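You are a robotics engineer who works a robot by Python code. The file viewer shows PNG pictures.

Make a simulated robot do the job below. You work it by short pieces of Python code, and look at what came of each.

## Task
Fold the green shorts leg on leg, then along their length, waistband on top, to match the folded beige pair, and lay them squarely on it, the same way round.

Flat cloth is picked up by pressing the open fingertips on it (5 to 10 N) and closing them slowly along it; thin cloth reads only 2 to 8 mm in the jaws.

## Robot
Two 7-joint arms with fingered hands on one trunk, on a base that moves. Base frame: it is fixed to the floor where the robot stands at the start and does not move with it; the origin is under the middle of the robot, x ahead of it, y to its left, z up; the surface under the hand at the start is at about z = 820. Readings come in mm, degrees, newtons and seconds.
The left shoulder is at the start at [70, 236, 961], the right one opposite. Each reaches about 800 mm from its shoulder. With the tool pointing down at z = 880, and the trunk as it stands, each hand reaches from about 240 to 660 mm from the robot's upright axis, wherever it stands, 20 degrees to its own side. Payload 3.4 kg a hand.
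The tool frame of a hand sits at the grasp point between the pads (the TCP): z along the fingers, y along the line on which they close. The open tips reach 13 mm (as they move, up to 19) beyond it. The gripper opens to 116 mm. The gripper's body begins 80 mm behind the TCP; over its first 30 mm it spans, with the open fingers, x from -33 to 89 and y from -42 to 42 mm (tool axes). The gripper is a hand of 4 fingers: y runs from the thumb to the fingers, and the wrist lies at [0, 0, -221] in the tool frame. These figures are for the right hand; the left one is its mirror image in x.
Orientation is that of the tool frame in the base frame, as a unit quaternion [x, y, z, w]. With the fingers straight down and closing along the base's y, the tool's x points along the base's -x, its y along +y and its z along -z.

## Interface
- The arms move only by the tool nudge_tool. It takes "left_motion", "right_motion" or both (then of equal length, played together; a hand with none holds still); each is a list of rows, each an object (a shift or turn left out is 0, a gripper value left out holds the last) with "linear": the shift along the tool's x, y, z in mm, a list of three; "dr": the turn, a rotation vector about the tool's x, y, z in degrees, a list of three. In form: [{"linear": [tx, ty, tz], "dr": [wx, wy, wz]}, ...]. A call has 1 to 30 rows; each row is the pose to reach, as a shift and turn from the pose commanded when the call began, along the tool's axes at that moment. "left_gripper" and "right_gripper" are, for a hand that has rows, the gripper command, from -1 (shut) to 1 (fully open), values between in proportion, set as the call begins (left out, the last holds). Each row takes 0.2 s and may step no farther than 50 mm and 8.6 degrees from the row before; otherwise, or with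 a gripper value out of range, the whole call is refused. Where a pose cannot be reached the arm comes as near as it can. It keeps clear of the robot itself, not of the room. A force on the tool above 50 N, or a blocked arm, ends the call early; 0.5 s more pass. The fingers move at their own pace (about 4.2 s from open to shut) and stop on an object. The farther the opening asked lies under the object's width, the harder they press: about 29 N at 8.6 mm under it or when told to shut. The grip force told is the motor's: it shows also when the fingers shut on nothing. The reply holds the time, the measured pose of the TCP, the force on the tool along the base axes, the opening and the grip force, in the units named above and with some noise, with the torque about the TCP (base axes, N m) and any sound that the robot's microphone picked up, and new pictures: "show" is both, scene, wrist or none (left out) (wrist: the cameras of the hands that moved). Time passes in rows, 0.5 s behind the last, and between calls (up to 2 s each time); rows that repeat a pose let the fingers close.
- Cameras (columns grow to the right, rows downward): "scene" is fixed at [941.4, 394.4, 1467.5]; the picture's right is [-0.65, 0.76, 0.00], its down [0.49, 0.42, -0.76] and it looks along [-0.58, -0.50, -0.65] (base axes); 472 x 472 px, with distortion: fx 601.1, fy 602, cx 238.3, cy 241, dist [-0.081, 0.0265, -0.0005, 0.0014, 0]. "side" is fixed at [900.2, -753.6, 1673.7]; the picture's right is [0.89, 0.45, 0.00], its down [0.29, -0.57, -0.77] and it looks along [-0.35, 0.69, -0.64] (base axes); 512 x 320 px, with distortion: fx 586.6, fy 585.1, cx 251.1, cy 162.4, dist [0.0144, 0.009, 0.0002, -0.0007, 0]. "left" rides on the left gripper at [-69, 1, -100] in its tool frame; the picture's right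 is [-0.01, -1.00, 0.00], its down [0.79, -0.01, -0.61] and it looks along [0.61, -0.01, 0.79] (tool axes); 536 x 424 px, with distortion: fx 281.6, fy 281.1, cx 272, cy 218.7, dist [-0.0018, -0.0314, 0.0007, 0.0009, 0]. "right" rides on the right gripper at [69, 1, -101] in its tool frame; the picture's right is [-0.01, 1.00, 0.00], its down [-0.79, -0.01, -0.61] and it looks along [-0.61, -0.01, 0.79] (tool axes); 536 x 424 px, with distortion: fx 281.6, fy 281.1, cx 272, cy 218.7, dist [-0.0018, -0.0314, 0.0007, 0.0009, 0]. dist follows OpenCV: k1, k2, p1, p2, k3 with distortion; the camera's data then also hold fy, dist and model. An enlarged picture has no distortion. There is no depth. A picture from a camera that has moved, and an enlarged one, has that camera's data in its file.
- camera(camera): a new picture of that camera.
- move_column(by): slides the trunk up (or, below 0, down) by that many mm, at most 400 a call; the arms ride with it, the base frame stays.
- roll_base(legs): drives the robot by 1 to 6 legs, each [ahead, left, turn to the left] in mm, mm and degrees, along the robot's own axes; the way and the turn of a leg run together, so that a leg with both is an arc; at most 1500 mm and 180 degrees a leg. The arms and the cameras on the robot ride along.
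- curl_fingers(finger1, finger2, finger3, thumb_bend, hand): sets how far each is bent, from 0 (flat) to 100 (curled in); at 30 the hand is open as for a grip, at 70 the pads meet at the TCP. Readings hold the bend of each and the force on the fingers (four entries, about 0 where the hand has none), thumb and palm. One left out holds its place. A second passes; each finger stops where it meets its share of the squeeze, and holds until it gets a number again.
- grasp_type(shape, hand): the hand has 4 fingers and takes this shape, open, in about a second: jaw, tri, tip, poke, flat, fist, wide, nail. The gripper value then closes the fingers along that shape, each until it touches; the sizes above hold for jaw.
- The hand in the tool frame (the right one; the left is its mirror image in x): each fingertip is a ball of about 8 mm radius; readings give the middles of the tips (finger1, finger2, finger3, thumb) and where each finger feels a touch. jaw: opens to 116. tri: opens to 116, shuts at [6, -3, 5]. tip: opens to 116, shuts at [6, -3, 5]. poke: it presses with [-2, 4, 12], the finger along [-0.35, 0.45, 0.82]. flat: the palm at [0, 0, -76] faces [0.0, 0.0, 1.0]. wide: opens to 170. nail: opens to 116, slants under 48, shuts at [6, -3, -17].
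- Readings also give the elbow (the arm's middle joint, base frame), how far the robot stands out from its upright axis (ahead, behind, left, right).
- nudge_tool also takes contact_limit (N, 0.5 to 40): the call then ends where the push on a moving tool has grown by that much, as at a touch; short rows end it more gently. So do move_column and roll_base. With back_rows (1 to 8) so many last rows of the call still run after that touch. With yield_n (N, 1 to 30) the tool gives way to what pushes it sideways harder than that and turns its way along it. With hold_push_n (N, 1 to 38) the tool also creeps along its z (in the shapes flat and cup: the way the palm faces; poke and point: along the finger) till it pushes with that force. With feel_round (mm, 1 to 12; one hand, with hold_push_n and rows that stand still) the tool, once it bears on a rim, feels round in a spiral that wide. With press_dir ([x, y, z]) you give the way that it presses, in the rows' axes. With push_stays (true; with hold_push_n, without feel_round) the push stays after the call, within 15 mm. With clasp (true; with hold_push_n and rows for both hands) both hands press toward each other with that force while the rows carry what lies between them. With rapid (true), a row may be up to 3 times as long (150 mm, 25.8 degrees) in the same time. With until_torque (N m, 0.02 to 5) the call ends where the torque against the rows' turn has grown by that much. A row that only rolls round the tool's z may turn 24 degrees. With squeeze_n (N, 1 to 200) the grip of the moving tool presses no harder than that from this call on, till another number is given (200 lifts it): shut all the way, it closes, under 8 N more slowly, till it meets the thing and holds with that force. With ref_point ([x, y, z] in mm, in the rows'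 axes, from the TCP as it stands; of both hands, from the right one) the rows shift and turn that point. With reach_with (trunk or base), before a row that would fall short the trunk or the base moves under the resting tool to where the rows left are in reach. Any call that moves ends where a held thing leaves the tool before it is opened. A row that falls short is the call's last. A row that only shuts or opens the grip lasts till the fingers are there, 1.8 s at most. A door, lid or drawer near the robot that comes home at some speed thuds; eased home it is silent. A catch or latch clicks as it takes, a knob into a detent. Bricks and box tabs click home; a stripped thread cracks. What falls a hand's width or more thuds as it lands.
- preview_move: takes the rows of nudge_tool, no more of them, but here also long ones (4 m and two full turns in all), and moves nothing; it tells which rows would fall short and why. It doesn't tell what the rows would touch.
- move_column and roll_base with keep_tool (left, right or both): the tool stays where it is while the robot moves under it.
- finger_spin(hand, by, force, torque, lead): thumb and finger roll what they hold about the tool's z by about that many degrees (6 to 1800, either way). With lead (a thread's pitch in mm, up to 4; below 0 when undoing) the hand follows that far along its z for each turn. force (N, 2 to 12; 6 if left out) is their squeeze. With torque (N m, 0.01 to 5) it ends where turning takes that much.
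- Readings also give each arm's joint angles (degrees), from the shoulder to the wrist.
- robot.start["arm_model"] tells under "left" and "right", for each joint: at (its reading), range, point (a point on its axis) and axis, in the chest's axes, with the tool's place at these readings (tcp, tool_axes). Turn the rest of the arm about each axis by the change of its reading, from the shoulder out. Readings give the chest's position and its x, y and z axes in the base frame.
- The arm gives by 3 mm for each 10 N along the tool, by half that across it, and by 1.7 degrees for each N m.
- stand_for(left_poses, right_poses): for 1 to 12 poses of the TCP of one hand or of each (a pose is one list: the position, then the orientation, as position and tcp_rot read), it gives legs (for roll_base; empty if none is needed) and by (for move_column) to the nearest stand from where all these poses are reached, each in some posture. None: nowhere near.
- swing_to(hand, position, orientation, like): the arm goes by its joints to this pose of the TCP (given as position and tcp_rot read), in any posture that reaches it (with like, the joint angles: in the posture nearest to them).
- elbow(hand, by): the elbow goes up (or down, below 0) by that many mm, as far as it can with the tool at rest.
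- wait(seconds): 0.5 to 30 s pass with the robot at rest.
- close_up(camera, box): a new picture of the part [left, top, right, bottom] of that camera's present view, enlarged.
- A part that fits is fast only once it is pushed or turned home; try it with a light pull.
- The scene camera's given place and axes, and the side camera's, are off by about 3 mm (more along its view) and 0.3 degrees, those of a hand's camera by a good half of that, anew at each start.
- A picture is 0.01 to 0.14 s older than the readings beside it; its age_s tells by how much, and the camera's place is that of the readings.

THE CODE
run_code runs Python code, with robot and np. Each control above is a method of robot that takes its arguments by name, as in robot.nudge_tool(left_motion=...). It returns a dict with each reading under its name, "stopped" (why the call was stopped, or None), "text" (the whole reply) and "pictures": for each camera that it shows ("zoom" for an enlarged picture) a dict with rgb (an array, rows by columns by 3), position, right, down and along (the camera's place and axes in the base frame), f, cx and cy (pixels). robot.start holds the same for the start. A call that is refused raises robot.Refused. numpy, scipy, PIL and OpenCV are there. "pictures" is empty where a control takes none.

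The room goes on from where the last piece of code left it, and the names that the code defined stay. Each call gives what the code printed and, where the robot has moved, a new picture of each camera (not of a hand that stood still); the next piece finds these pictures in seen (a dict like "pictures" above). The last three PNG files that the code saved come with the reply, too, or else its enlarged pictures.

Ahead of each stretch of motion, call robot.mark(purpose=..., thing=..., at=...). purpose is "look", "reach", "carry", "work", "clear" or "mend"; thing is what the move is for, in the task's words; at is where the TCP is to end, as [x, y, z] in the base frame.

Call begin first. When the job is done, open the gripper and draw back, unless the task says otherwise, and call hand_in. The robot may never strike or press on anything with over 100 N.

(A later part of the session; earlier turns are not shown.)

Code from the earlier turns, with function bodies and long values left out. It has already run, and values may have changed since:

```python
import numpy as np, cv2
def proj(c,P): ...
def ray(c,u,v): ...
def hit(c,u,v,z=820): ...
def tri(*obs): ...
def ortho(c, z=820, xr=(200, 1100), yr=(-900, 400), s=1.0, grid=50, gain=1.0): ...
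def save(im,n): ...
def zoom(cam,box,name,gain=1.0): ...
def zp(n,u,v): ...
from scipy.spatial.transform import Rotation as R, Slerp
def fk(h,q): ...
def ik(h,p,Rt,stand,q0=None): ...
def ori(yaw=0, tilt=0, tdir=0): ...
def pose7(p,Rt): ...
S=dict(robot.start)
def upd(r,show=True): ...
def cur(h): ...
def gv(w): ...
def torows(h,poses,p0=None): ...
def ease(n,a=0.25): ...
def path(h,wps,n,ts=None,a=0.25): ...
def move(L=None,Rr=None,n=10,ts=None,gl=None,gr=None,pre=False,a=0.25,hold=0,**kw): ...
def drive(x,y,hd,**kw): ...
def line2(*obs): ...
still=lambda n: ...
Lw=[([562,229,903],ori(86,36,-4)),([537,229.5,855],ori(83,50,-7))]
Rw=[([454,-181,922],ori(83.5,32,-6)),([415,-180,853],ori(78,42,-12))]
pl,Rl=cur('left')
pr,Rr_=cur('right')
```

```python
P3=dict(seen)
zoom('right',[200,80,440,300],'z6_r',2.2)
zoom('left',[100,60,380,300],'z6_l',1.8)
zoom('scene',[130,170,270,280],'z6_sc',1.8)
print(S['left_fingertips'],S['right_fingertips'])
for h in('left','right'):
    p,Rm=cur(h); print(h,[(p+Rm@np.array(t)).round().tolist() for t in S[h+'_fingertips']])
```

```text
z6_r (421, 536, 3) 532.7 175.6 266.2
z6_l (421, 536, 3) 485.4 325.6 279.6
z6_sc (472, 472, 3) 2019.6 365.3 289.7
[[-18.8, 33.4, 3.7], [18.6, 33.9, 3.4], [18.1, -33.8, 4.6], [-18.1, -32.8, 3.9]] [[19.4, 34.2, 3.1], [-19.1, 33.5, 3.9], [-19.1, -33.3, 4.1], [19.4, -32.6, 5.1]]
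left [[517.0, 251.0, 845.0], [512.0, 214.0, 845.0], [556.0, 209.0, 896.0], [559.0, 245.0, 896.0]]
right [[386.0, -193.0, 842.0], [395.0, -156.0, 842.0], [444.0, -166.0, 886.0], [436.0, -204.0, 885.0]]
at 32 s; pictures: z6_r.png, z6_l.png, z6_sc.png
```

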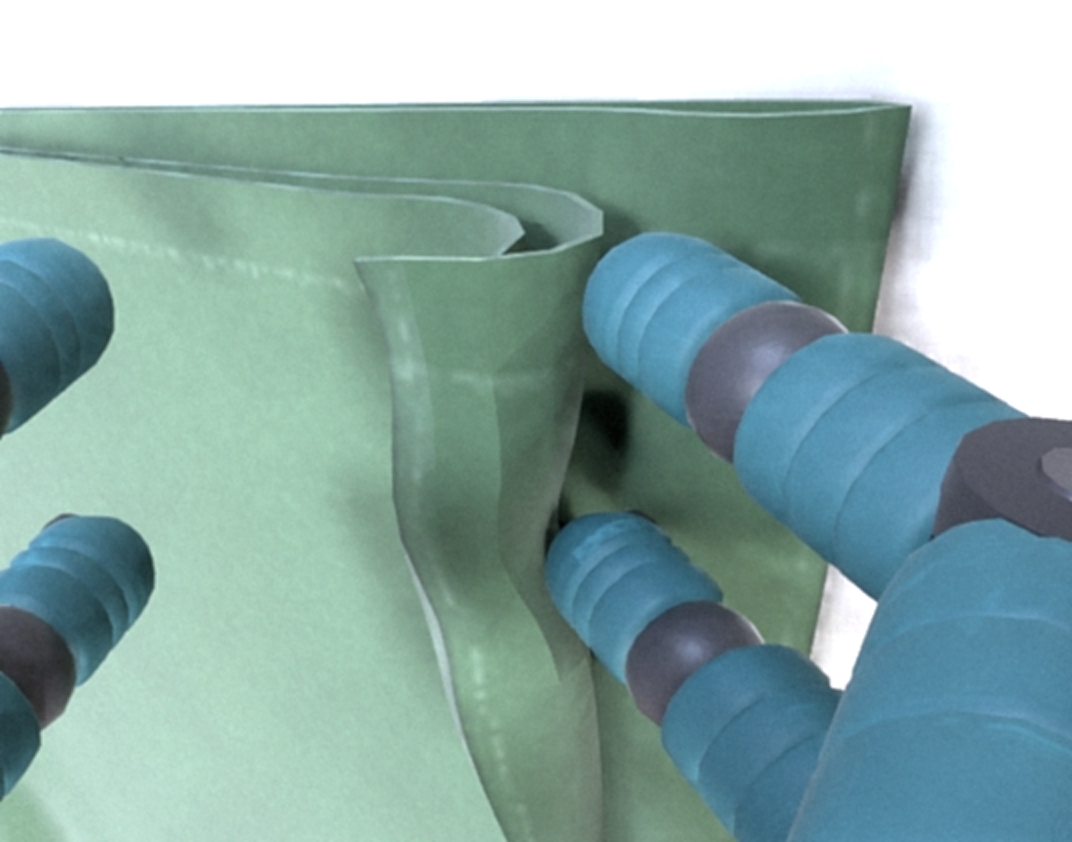

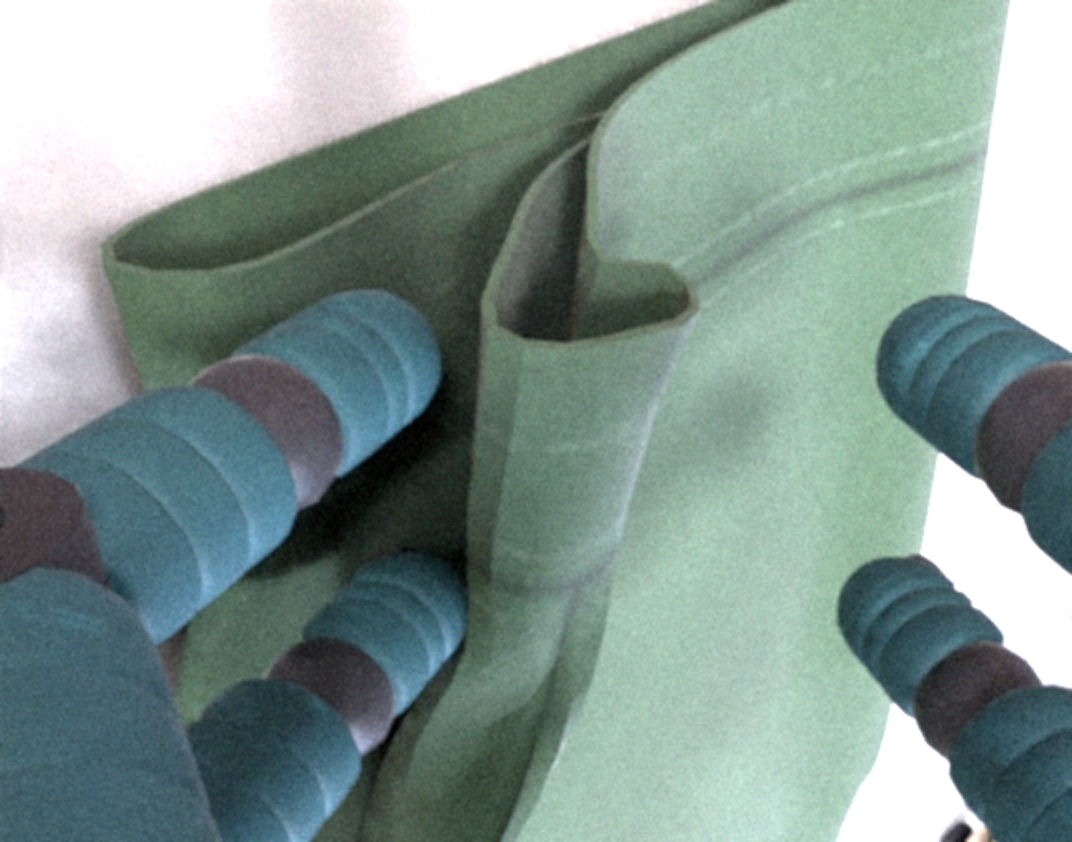

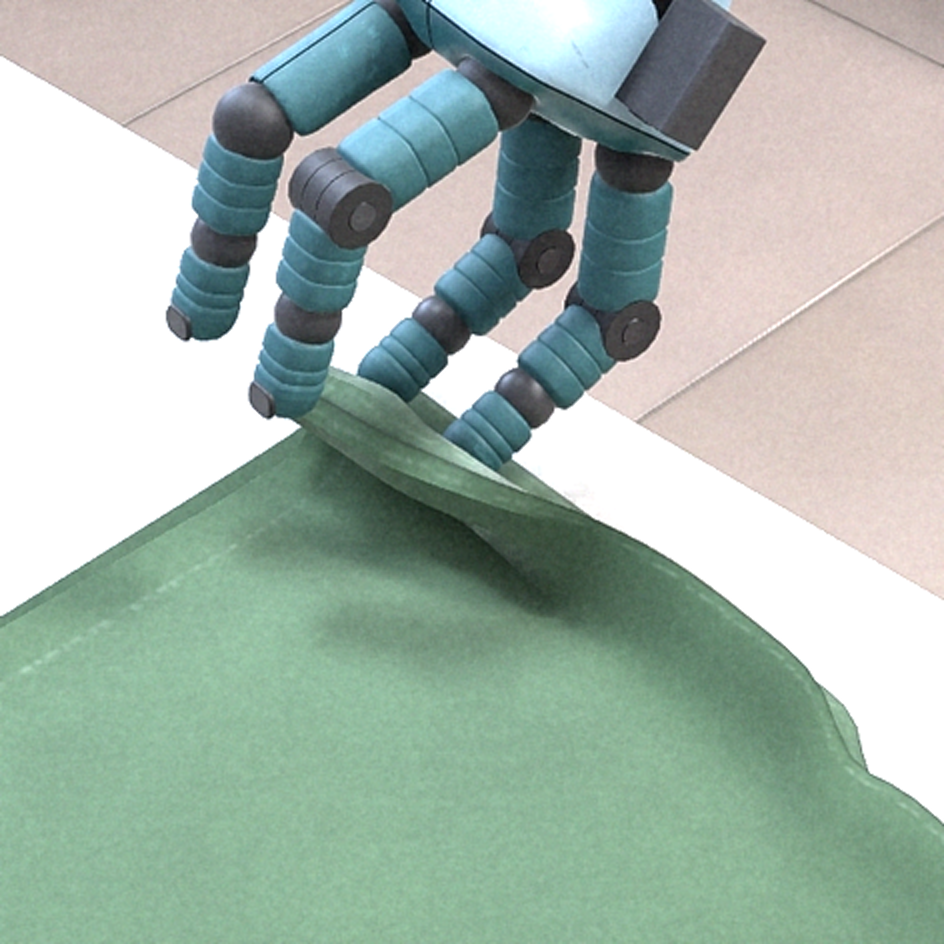

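```python
robot.mark(purpose='clear',thing='green shorts, draw back and brush the corners flat',at=[330,-175,915])
Lw=[([507,230,873],ori(85,30,-5)),([472,231,866],ori(88,8,-2)),([445,240,885],ori(90,0)),([425,275,935],ori(90,0))]
Rw=[([392,-179,862],ori(82,23,-8)),([358,-178,854],ori(87,4,-3)),([335,-177,868],ori(90,0)),([335,-170,915],ori(95,0))]
ts=[0,.27,.54,.73,1]
r=move(L=Lw,Rr=Rw,n=13,ts=ts,pre=True)
if 'every row' in r['text']: move(L=Lw,Rr=Rw,n=13,ts=ts,a=0.15)
```

```text
every row is in reach
left fingertips at the last pose, as now bent (base frame): [[392.0, 294.0, 931.0], [392.0, 256.0, 931.0], [458.0, 256.0, 931.0], [458.0, 294.0, 931.0]]
right fingertips at the last pose, as now bent (base frame): [[301.0, -193.0, 911.0], [299.0, -155.0, 911.0], [364.0, -149.0, 910.0], [368.0, -187.0, 910.0]]
t 35.1 stopped None base [-12.5, -40.7, 5.9] chest z 1110.4
  left [425.4, 274.7, 935.2] F [0.5, -0.4, 0.0] gap 50.4 grip 0.0 q [120.0, 58.0, -118.0, 105.0, -76.0, 84.0, 36.0]
  right [332.8, -171.2, 915.6] F [-0.2, 0.4, -0.1] gap 50.6 grip 0.0 q [121.0, 56.0, -114.0, 137.0, -78.0, 79.0, 77.0]
at 35 s; pictures: scene, right, left, side
```

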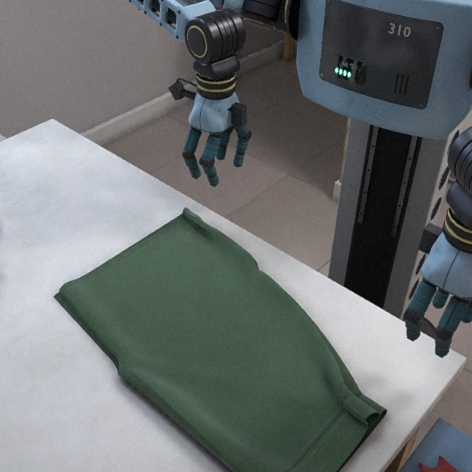

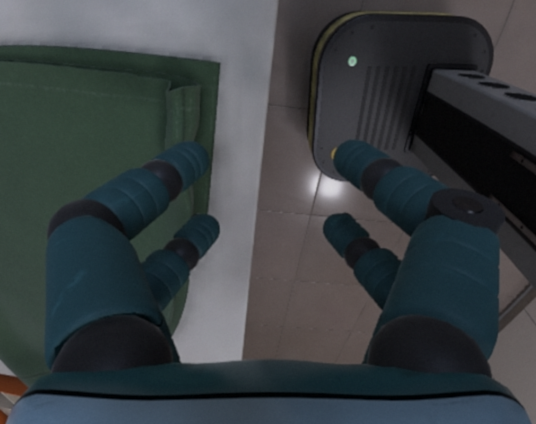

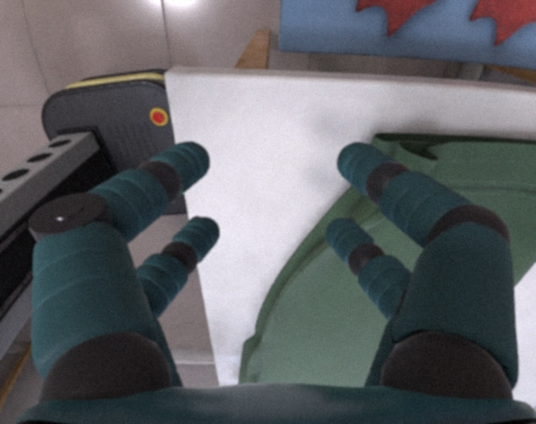

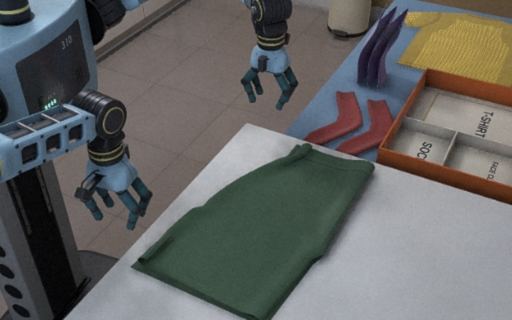

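```python
P4=dict(seen)
zoom('right',[110,40,260,170],'z7_r',2.0)
zoom('scene',[310,360,410,460],'z7_sc',1.6)
a=ortho(P4['side'],z=832,xr=(320,760),yr=(-320,320),s=1.5,gain=1.5);b=ortho(P4['scene'],z=832,xr=(320,760),yr=(-320,320),s=1.5,gain=1.5)
save(np.vstack([a,b]),'o2.png')
```

```text
z7_r (421, 536, 3) 882.1 546.3 573.9
z7_sc (472, 472, 3) 2755.2 -328.4 -547.1
at 35 s; pictures: z7_r.png, z7_sc.png, o2.png
```

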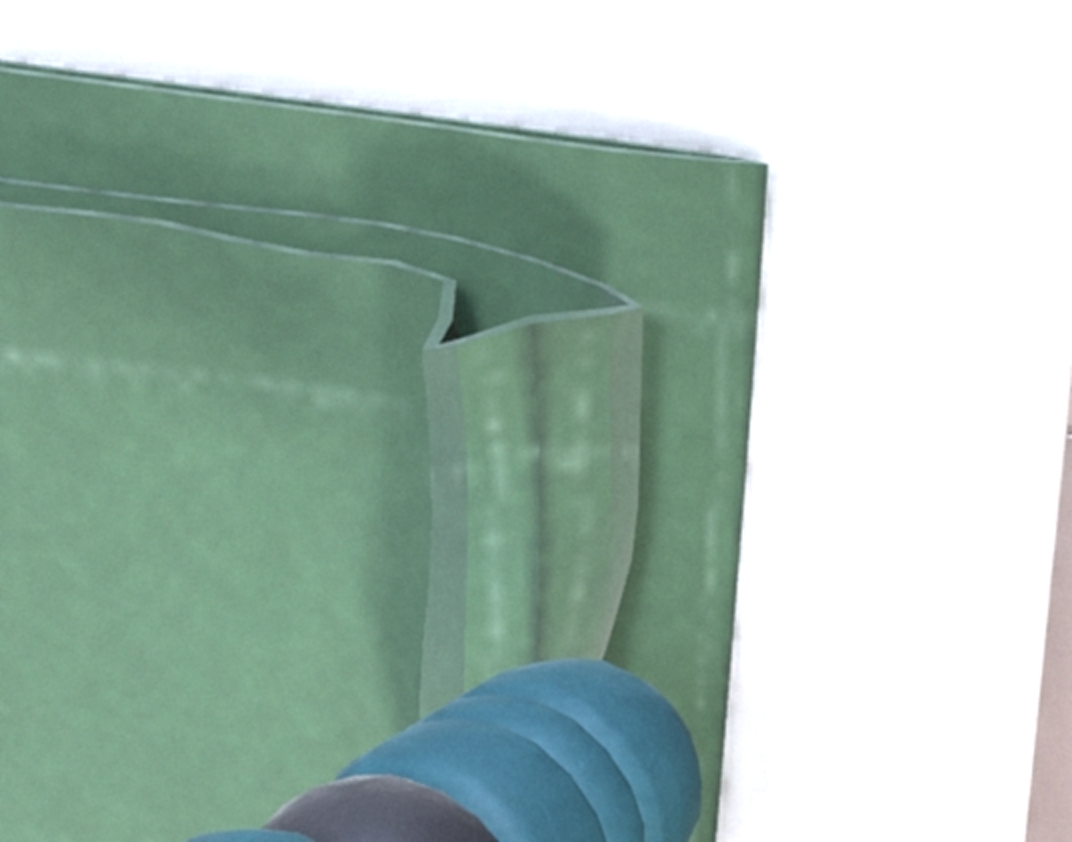

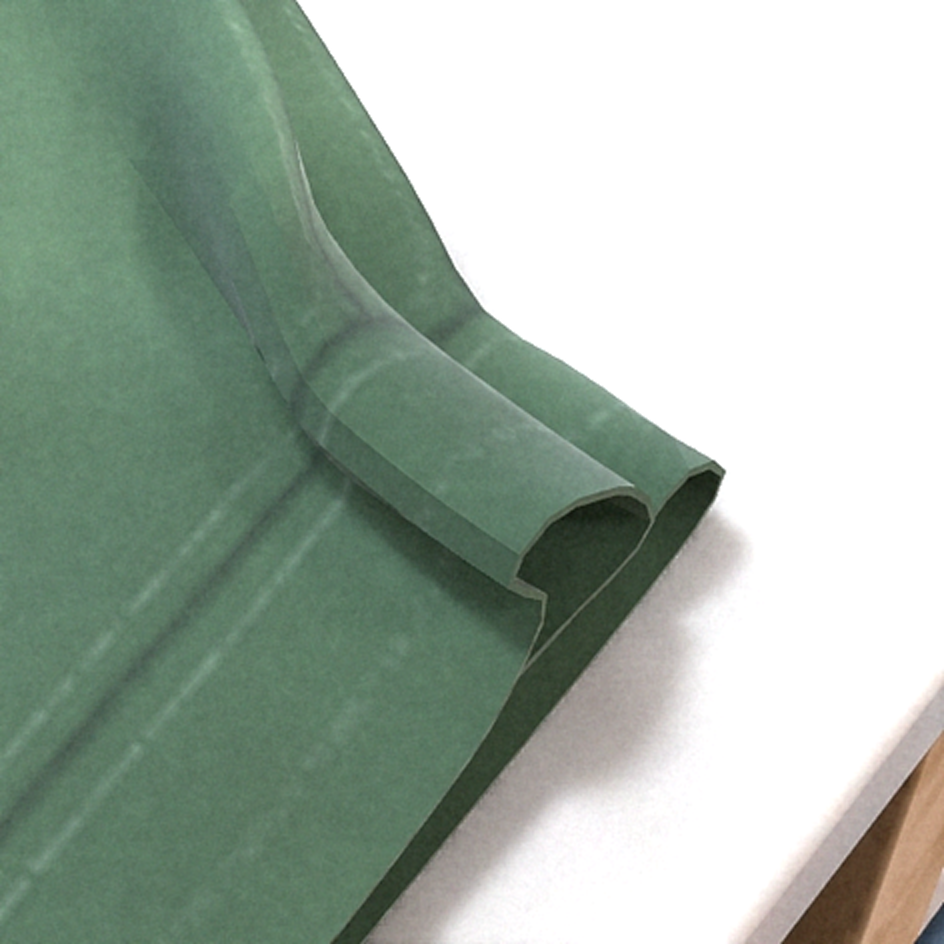

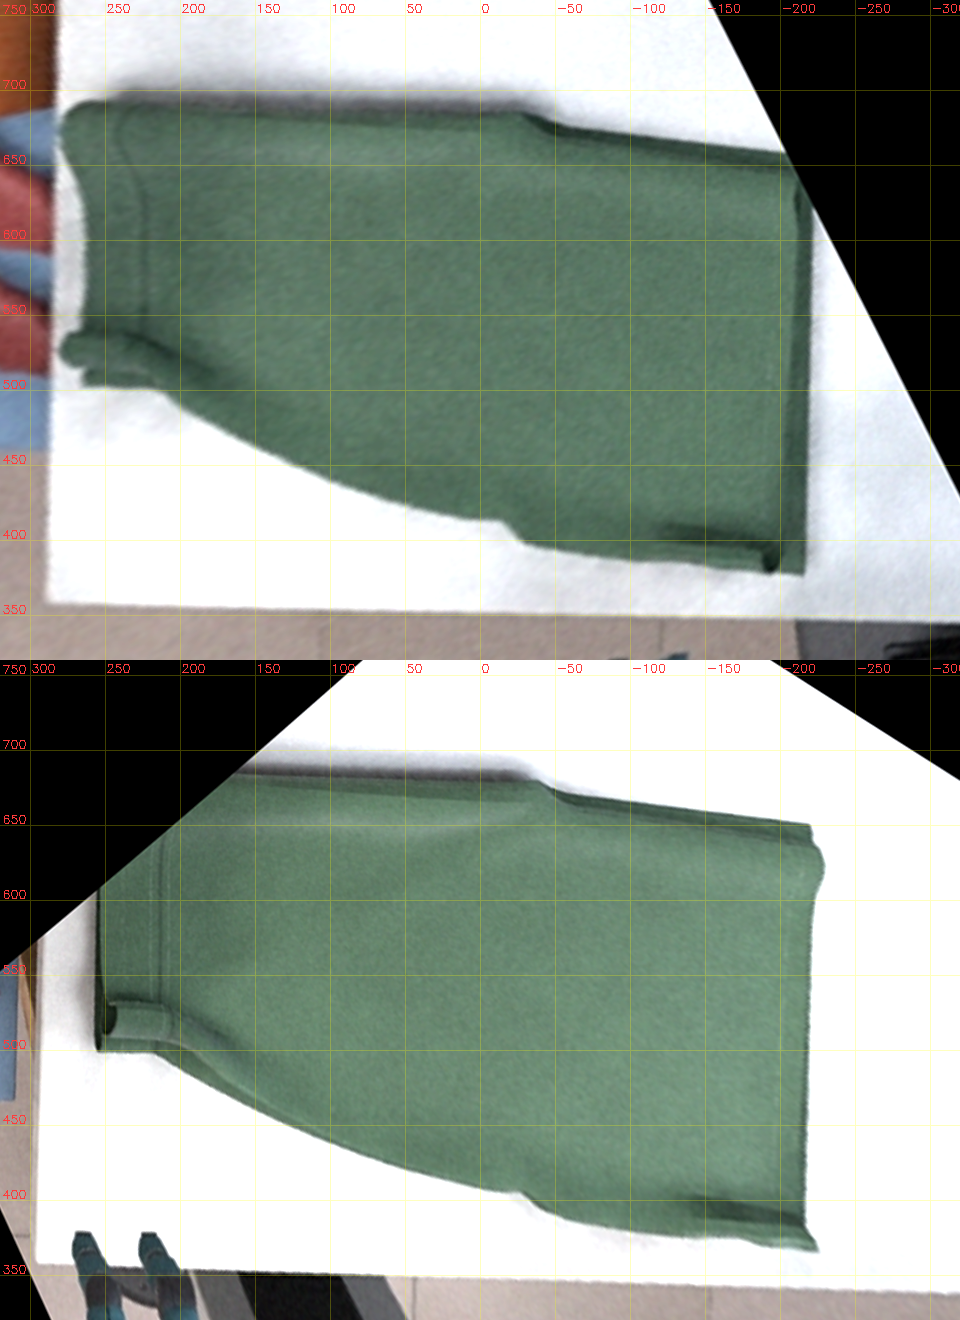

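```python
for z in (836,840,844,848):
    print(z,'hem top',hit(*zp('z_beige1',697,167),z).round(),'hem bottom',hit(*zp('z_beige1',790,198),z).round(),'waist R',hit(*zp('z_beige2',90,322),z).round(),'waist L',hit(*zp('z_beige2',905,297),z).round(),hit(*zp('z_beige2',855,277),z).round())
for z in (822,826,830,834):
    print(z,'grey hem top',hit(*zp('z_beige1',695,125),z).round(),'hem bottom',hit(*zp('z_beige1',783,158),z).round(),'waist R',hit(*zp('z_beige2',108,238),z).round(),'waist L',hit(*zp('z_beige2',925,246),z).round())
print('green waist',[hit(P4['left'],u,v,830).round() for u,v in((376,134),(450,135),(530,139))])
print('green hem',hit(*zp('z7_r',766,164),826).round(),hit(*zp('z7_r',0,62),824).round(),hit(*zp('z7_r',0,190),828).round())
zoom('left',[350,100,536,230],'z7_l',1.8)
zoom('side',[270,130,390,210],'z7_sd',1.6)
```

```text
836 hem top [ 696. -323.  836.] hem bottom [ 705. -303.  836.] waist R [ 633. -623.  836.] waist L [ 629. -426.  836.] [ 623. -436.  836.]
840 hem top [ 692. -321.  840.] hem bottom [ 702. -302.  840.] waist R [ 630. -619.  840.] waist L [ 626. -423.  840.] [ 621. -433.  840.]
844 hem top [ 689. -320.  844.] hem bottom [ 698. -301.  844.] waist R [ 627. -614.  844.] waist L [ 624. -421.  844.] [ 618. -431.  844.]
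848 hem top [ 685. -319.  848.] hem bottom [ 695. -299.  848.] waist R [ 624. -610.  848.] waist L [ 621. -418.  848.] [ 615. -428.  848.]
822 grey hem top [ 695. -326.  822.] hem bottom [ 705. -306.  822.] waist R [ 618. -621.  822.] waist L [ 624. -425.  822.]
826 grey hem top [ 691. -324.  826.] hem bottom [ 702. -305.  826.] waist R [ 615. -616.  826.] waist L [ 621. -422.  826.]
830 grey hem top [ 688. -323.  830.] hem bottom [ 698. -304.  830.] waist R [ 613. -612.  830.] waist L [ 619. -420.  830.]
834 grey hem top [ 685. -322.  834.] hem bottom [ 695. -303.  834.] waist R [ 610. -608.  834.] waist L [ 616. -418.  834.]
green waist [array([504., 267., 830.]), array([560., 267., 830.]), array([626., 266., 830.])]
green hem [ 368. -210.  826.] [ 439. -212.  824.] [ 440. -202.  828.]
z7_l (421, 536, 3) 764.3 -211.7 363.8
z7_sd (320, 512, 3) 2341.1 -58.9 129.4
at 35 s; pictures: z7_l.png, z7_sd.png
```

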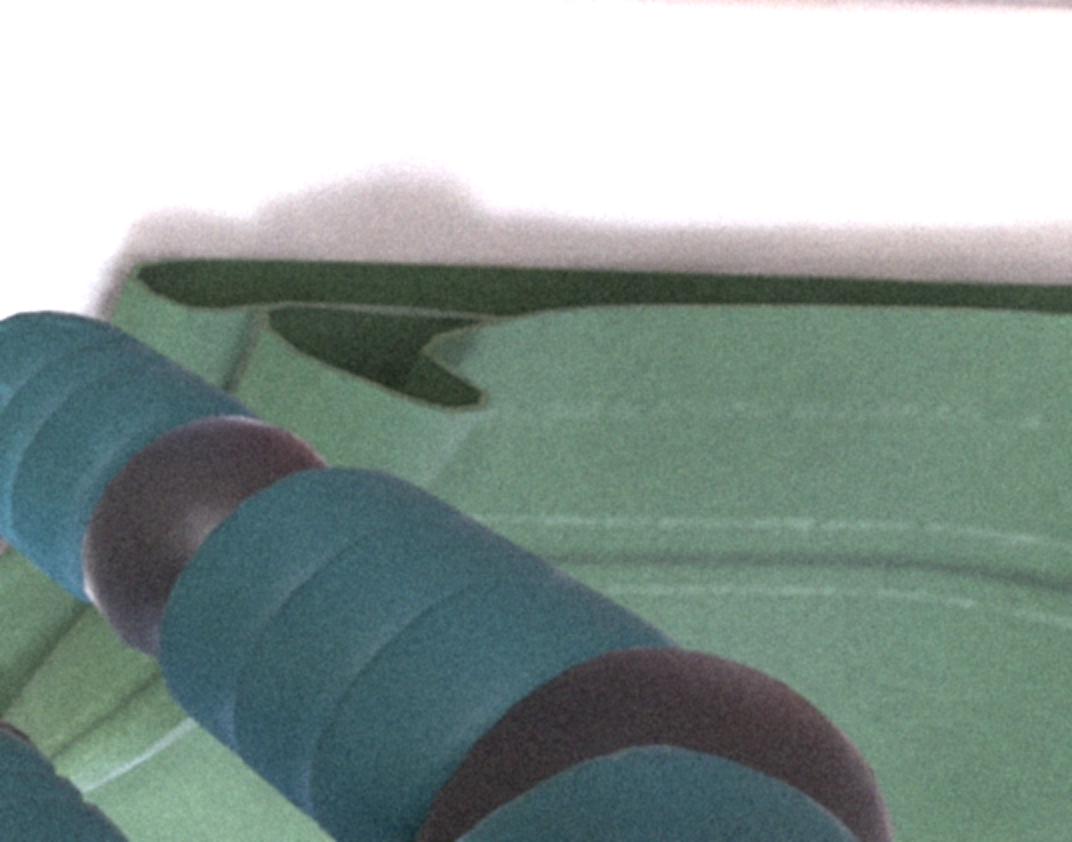

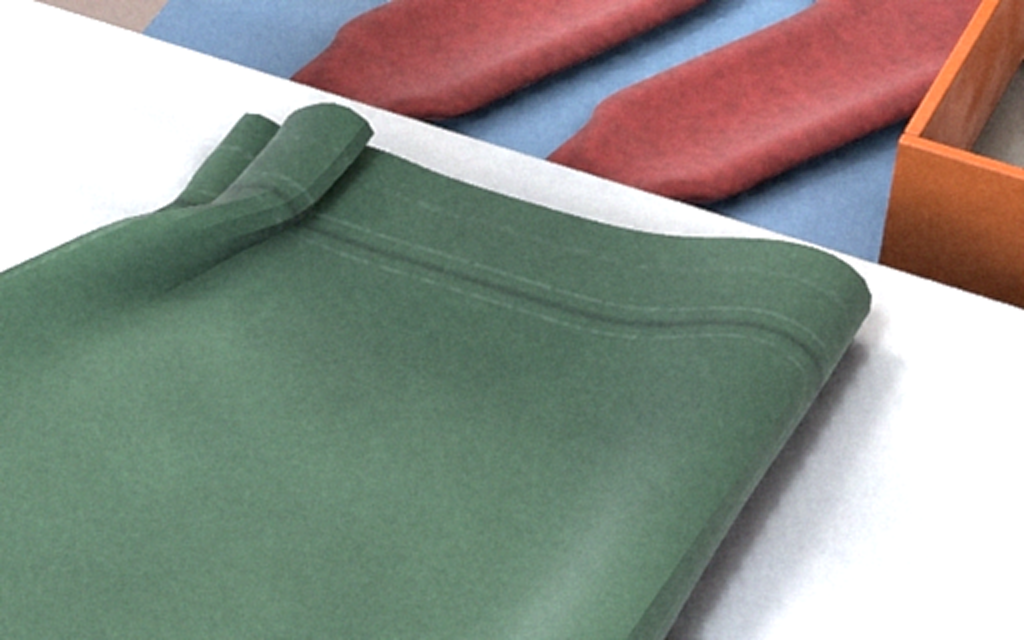

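```python
bx,by,hd=S['robot x, y, heading']; Rb=R.from_euler('z',hd,degrees=True).as_matrix()
for z in (100,270):
    print(z,[(Rb.T@(hit(P4['right'],u,v,z)-[bx,by,0])).round()[:2].tolist() for u,v in((308,110),(318,35),(350,14),(420,14),(493,60),(318,165))])
print('leg',[hit(P4['left'],u,v,0).round() for u,v in((257,30),(271,30))])
st=(175,-20,22,1110)
q=None
for p,o in [([590,240,838],ori(178,6,-92)),([588,170,915],ori(178,5,88)),([582,-15,1020],ori(178,25,88)),([576,-249,860],ori(178,50,88)),([645,-40,845],ori(178))]:
    q,e=ik('right',p,o,st,q); print(p,q.round(),round(e,1))
print(ik('left',[455,-35,845],ori(178),st,S['left_joint angles']))
```

```text
100 [[227.0, 35.0], [210.0, -167.0], [129.0, -214.0], [-59.0, -214.0], [-305.0, -105.0], [181.0, 227.0]]
270 [[246.0, -15.0], [232.0, -179.0], [166.0, -218.0], [13.0, -218.0], [-187.0, -129.0], [209.0, 142.0]]
leg [array([380., 282.,   0.]), array([423., 282.,   0.])]
[590, 240, 838] [ 102.  -18. -125.   50.  -55.   76.   -8.] 0.0
[588, 170, 915] [ 120.    8. -121.   90.  -57.   63.    1.] 0.0
[582, -15, 1020] [ 138.   68. -117.  130.  -63.   68.   -8.] 0.0
[576, -249, 860] [ 119.  135. -123.  121.  -65.   79.  -79.] 0.0
[645, -40, 845] [ 107.   50. -118.  113.  -85.   72.   -6.] 0.0
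(array([ 121.28767122,  -16.44337664, -114.06497525,  103.38503885,
        -62.43718835,   54.16778597,  170.05095317]), np.float64(0.005510586092443898))
at 35 s; pictures: none, as the robot has not moved
```

```python
def drive(x,y,hd,**kw):
    bx,by,h0=S['robot x, y, heading']; dth=np.radians(hd-h0); a=np.radians(h0)+dth/2
    k=1 if abs(dth)<1e-4 else (dth/2)/np.sin(dth/2)
    c,s=np.cos(a),np.sin(a); dx,dy=x-bx,y-by
    return upd(robot.roll_base(legs=[[float(k*(c*dx+s*dy)),float(k*(-s*dx+c*dy)),float(hd-h0)]],**kw))
robot.mark(purpose='reach',thing='green shorts, waistband',at=[590,240,838])
drive(170,-25,22,keep_tool='left')
move(Rr=[([560,100,915],ori(150)),([590,241,878],ori(178,6,-92))],n=16,pre=True);
```

```text
t 39.4 stopped None base [170.8, -27.0, 22.2] chest z 1110.1
  left [426.0, 276.1, 934.8] F [0.2, 0.5, 0.2] gap 50.4 grip 0.0 q [123.0, 59.0, -114.0, 133.0, -75.0, 83.0, 48.0]
  right [539.3, -54.1, 915.5] F [-0.2, 0.2, -0.3] gap 50.6 grip 0.0 q [121.0, 56.0, -114.0, 137.0, -78.0, 79.0, 77.0]
every row is in reach
right fingertips at the last pose, as now bent (base frame): [[608.0, 206.0, 877.0], [570.0, 209.0, 877.0], [572.0, 274.0, 869.0], [610.0, 273.0, 869.0]]
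at 39 s; pictures: scene, right, side
```

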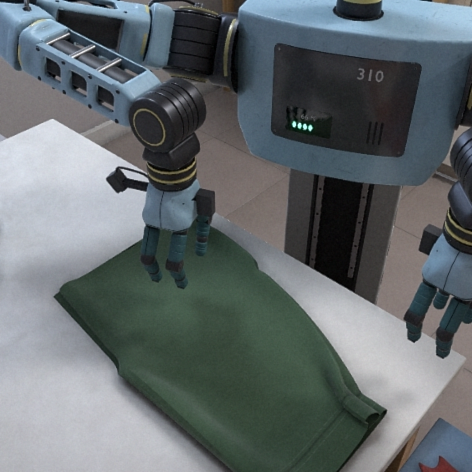

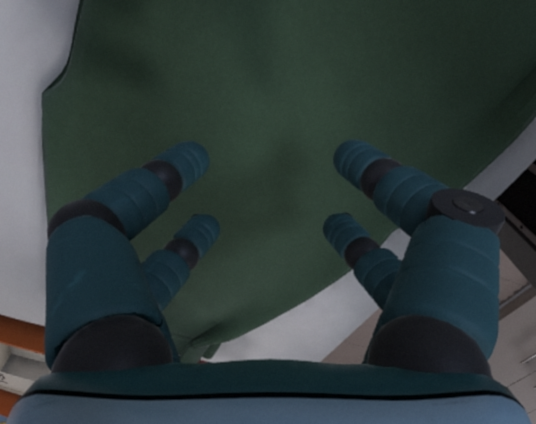

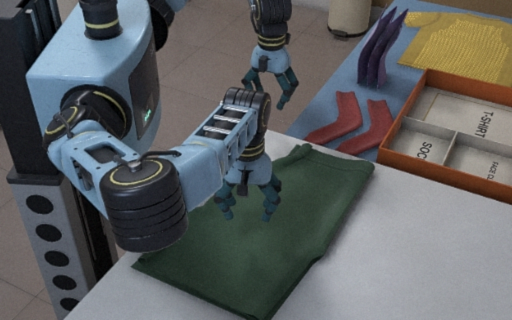

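```python
move(Rr=[([565,110,912],ori(150)),([592,242,868],ori(178,6,-92))],n=13,gr=gv(58))
zoom('right',[130,60,420,330],'z8_r',2.0)
zoom('left',[350,90,536,240],'z8_l',1.8)
p,Rm=cur('right'); print([(p+Rm@np.array(t)).round().tolist() for t in S['right_fingertips']])
```

```text
t 43.1 stopped None base [170.6, -27.0, 22.2] chest z 1110.1
  left [425.7, 276.8, 934.7] F [0.4, 0.6, 0.0] gap 50.4 grip 0.0 q [123.0, 59.0, -114.0, 133.0, -75.0, 83.0, 48.0]
  right [592.6, 242.1, 867.8] F [-0.3, 0.2, 0.2] gap 57.4 grip 0.1 q [96.0, -15.0, -106.0, 48.0, -75.0, 87.0, -5.0]
z8_r (421, 536, 3) 433.7 263.5 248.3
z8_l (421, 536, 3) 754.9 -207.1 362.8
[[611.0, 205.0, 868.0], [571.0, 205.0, 868.0], [575.0, 278.0, 860.0], [613.0, 278.0, 859.0]]
at 43 s; pictures: scene, right, side, z8_r.png, z8_l.png
```

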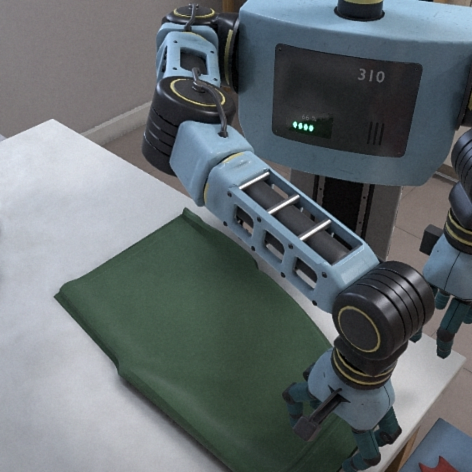

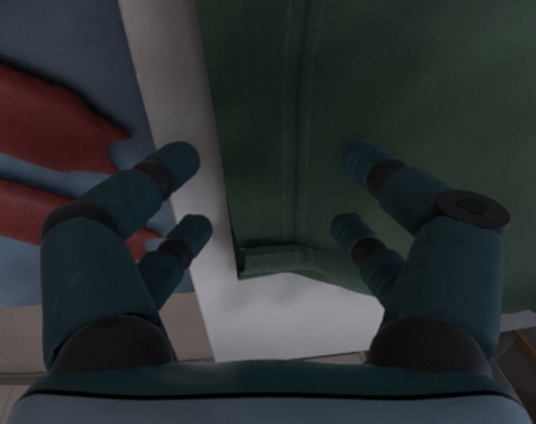

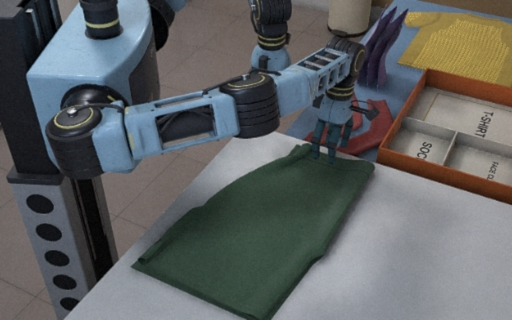

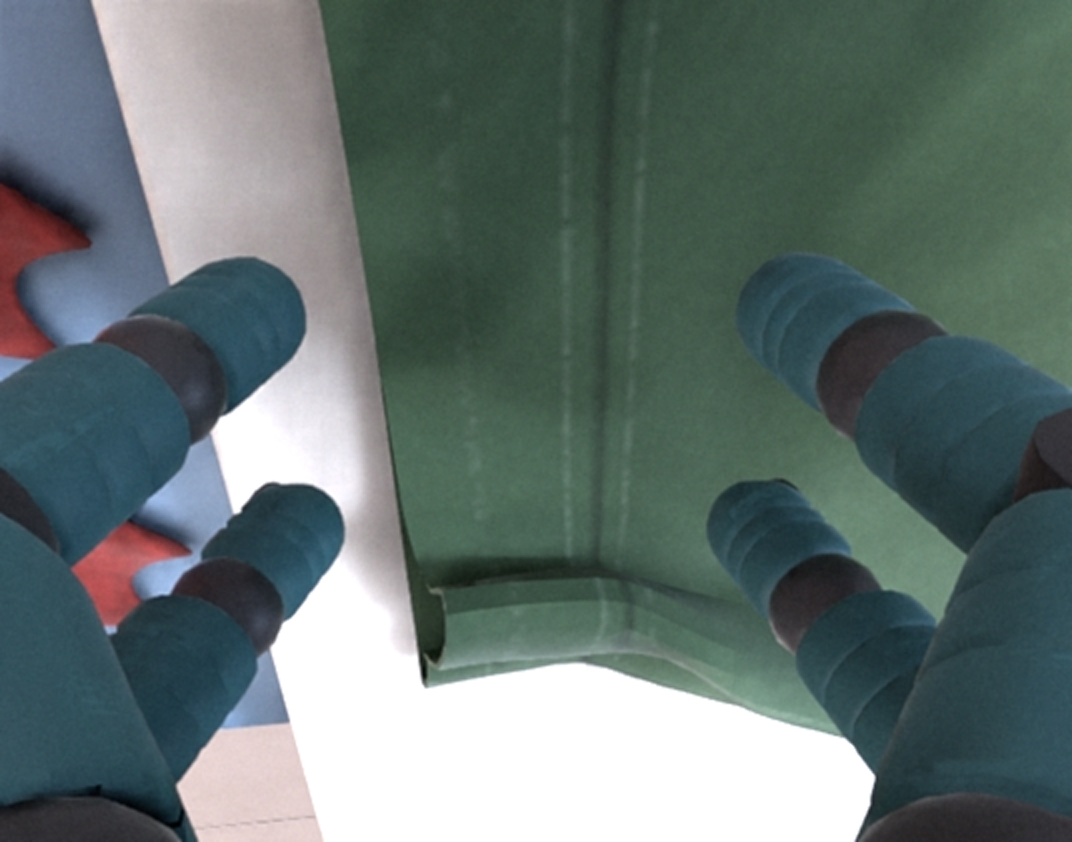

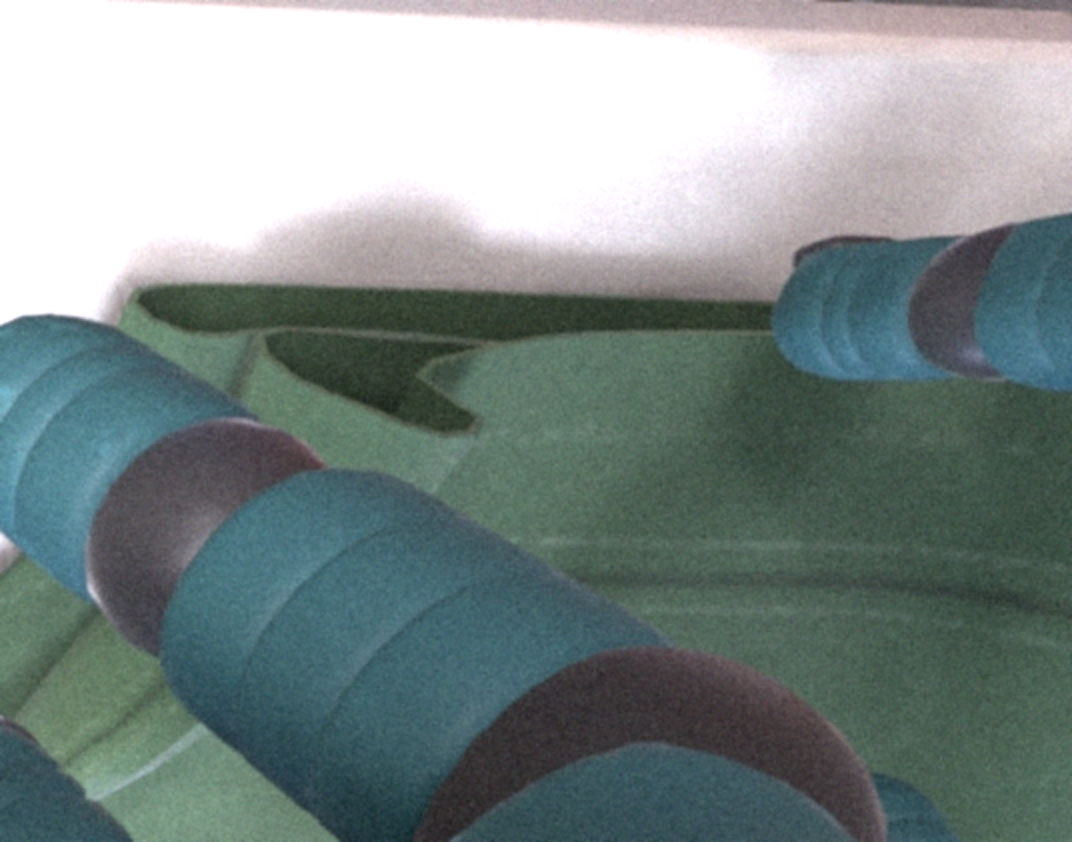

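```python
print('edge',[hit(*zp('z8_r',u,v),826).round() for u,v in((345,160),(378,350),(402,520))],'table edge',[hit(*zp('z8_r',u,v),821).round() for u,v in((130,140),(235,510))])
move(Rr=[([592,241,846],ori(178,6,-92))],n=3)
r=upd(robot.nudge_tool(right_motion=still(7),hold_push_n=8))
p,Rm=cur('right'); print(S['right_fingertips'],[(p+Rm@np.array(t)).round(1).tolist() for t in S['right_fingertips']],S['right_torque'])
zoom('left',[380,90,536,220],'z9_l',1.8)
```

```text
edge [array([622., 265., 826.]), array([589., 265., 826.]), array([550., 265., 826.])] table edge [array([626., 298., 821.]), array([553., 300., 821.])]
t 44.1 stopped None base [170.7, -27.0, 22.2] chest z 1110.1
  left [425.7, 276.8, 934.7] F [0.6, 0.4, 0.3] gap 50.4 grip 0.1 q [123.0, 59.0, -114.0, 133.0, -75.0, 83.0, 48.0]
  right [592.6, 241.0, 846.1] F [-0.6, 0.6, 0.1] gap 57.4 grip 0.0 q [94.0, -15.0, -107.0, 48.0, -76.0, 85.0, -5.0]
t 45.6 stopped None base [170.7, -27.0, 22.2] chest z 1110.2
  left [425.4, 276.6, 934.7] F [0.4, 0.4, 0.4] gap 50.4 grip 0.1 q [123.0, 59.0, -114.0, 133.0, -75.0, 83.0, 48.0]
  right [592.0, 240.2, 836.9] F [-0.5, 0.2, 7.4] gap 57.4 grip 0.1 q [93.0, -15.0, -108.0, 49.0, -76.0, 84.0, -4.0]
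[[19.4, 35.9, 3.9], [-19.9, 37.3, 3.8], [-19.4, -37.1, 3.8], [19.1, -37.5, 4.4]] [[610.1, 203.4, 836.5], [570.8, 203.4, 836.7], [573.9, 277.4, 829.6], [612.4, 276.4, 828.9]] [0.26, -0.1, 0.0]
z9_l (421, 536, 3) 868.2 -324.6 417.2
at 46 s; pictures: scene, right, side, z9_l.png
```

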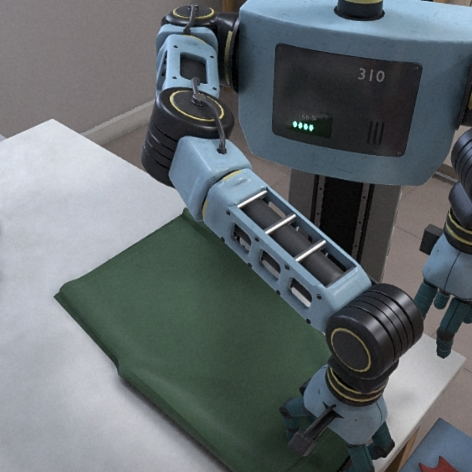

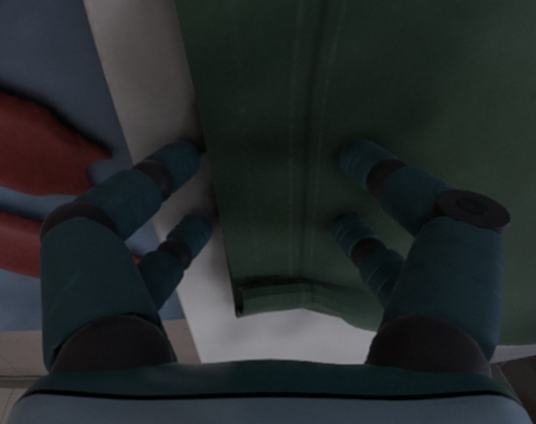

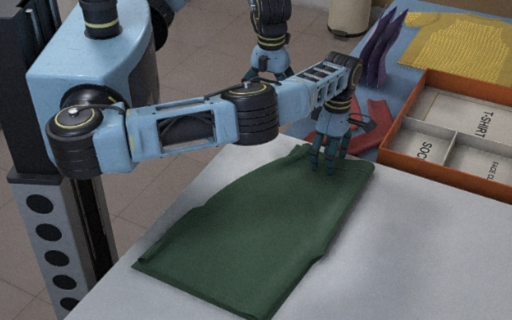

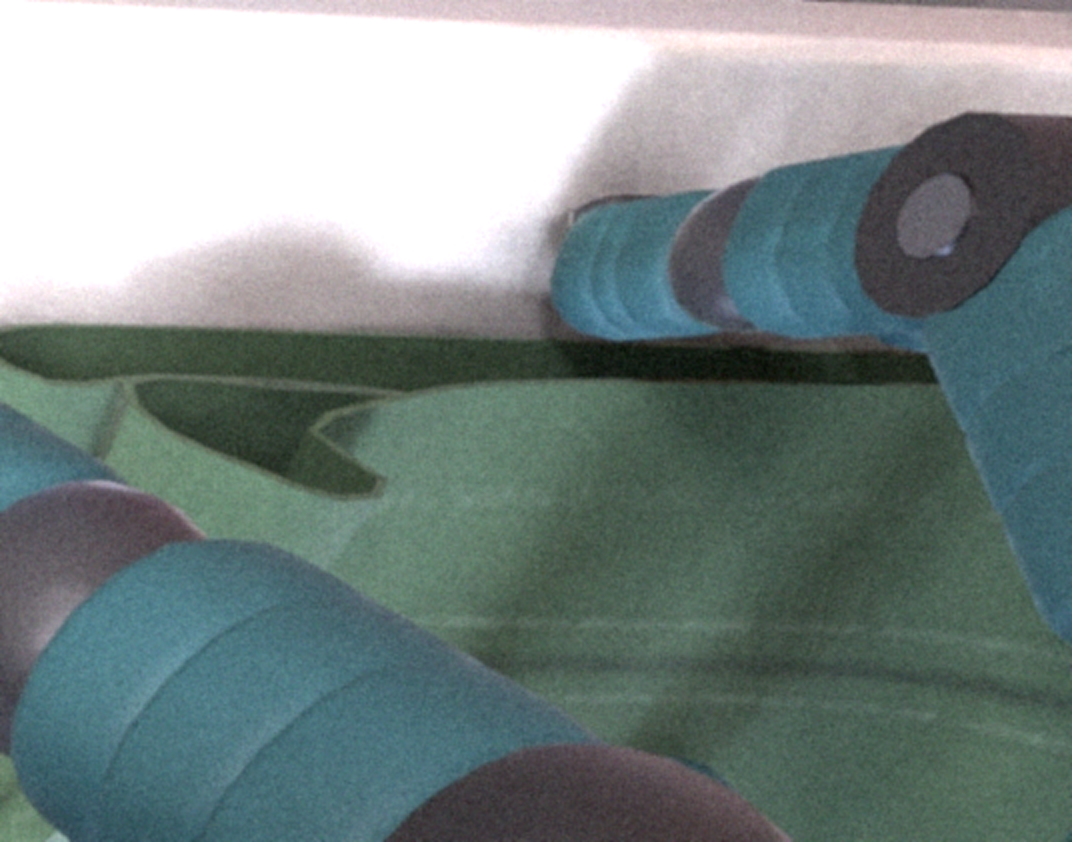

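```python
robot.mark(purpose='reach',thing='green shorts, pinch the waistband',at=[591,217,838])
p,Rm=cur('right')
poses=[(p+np.array([-0.03,-1,0])*min(23,2.6*(i+1)),R.from_rotvec(Rm[:,0]*np.radians(0.7*min(1,(i+1)/2))).as_matrix()@Rm) for i in range(13)]
r=upd(robot.nudge_tool(right_motion=torows('right',poses),right_gripper=-1,hold_push_n=8))
p,Rm=cur('right'); print(S['right_fingertips'],[(p+Rm@np.array(t)).round(1).tolist() for t in S['right_fingertips']],S['right_torque'])
zoom('left',[360,90,536,240],'z10_l',1.8)
zoom('right',[150,60,400,330],'z10_r',2.2)
```

```text
t 48.9 stopped None base [170.7, -27.0, 22.2] chest z 1110.1
  left [425.5, 276.5, 934.9] F [-0.1, 0.2, -0.1] gap 50.4 grip 0.0 q [123.0, 59.0, -114.0, 133.0, -75.0, 83.0, 47.0]
  right [591.4, 216.5, 836.2] F [-1.0, -0.8, 5.8] gap 7.2 grip 29.5 q [94.0, -8.0, -108.0, 60.0, -77.0, 82.0, -0.0]
[[18.8, 12.7, 2.9], [-19.7, -1.6, 0.4], [-19.5, -19.9, 2.9], [18.0, -6.4, 4.2]] [[609.8, 202.9, 834.6], [571.8, 218.7, 835.6], [572.6, 236.7, 831.4], [609.6, 221.9, 831.4]] [-0.01, -0.11, -0.02]
z10_l (421, 536, 3) 754.9 -220.5 362.8
z10_r (421, 536, 3) 434.8 263.5 248.2
at 49 s; pictures: scene, right, side, z10_l.png, z10_r.png
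```

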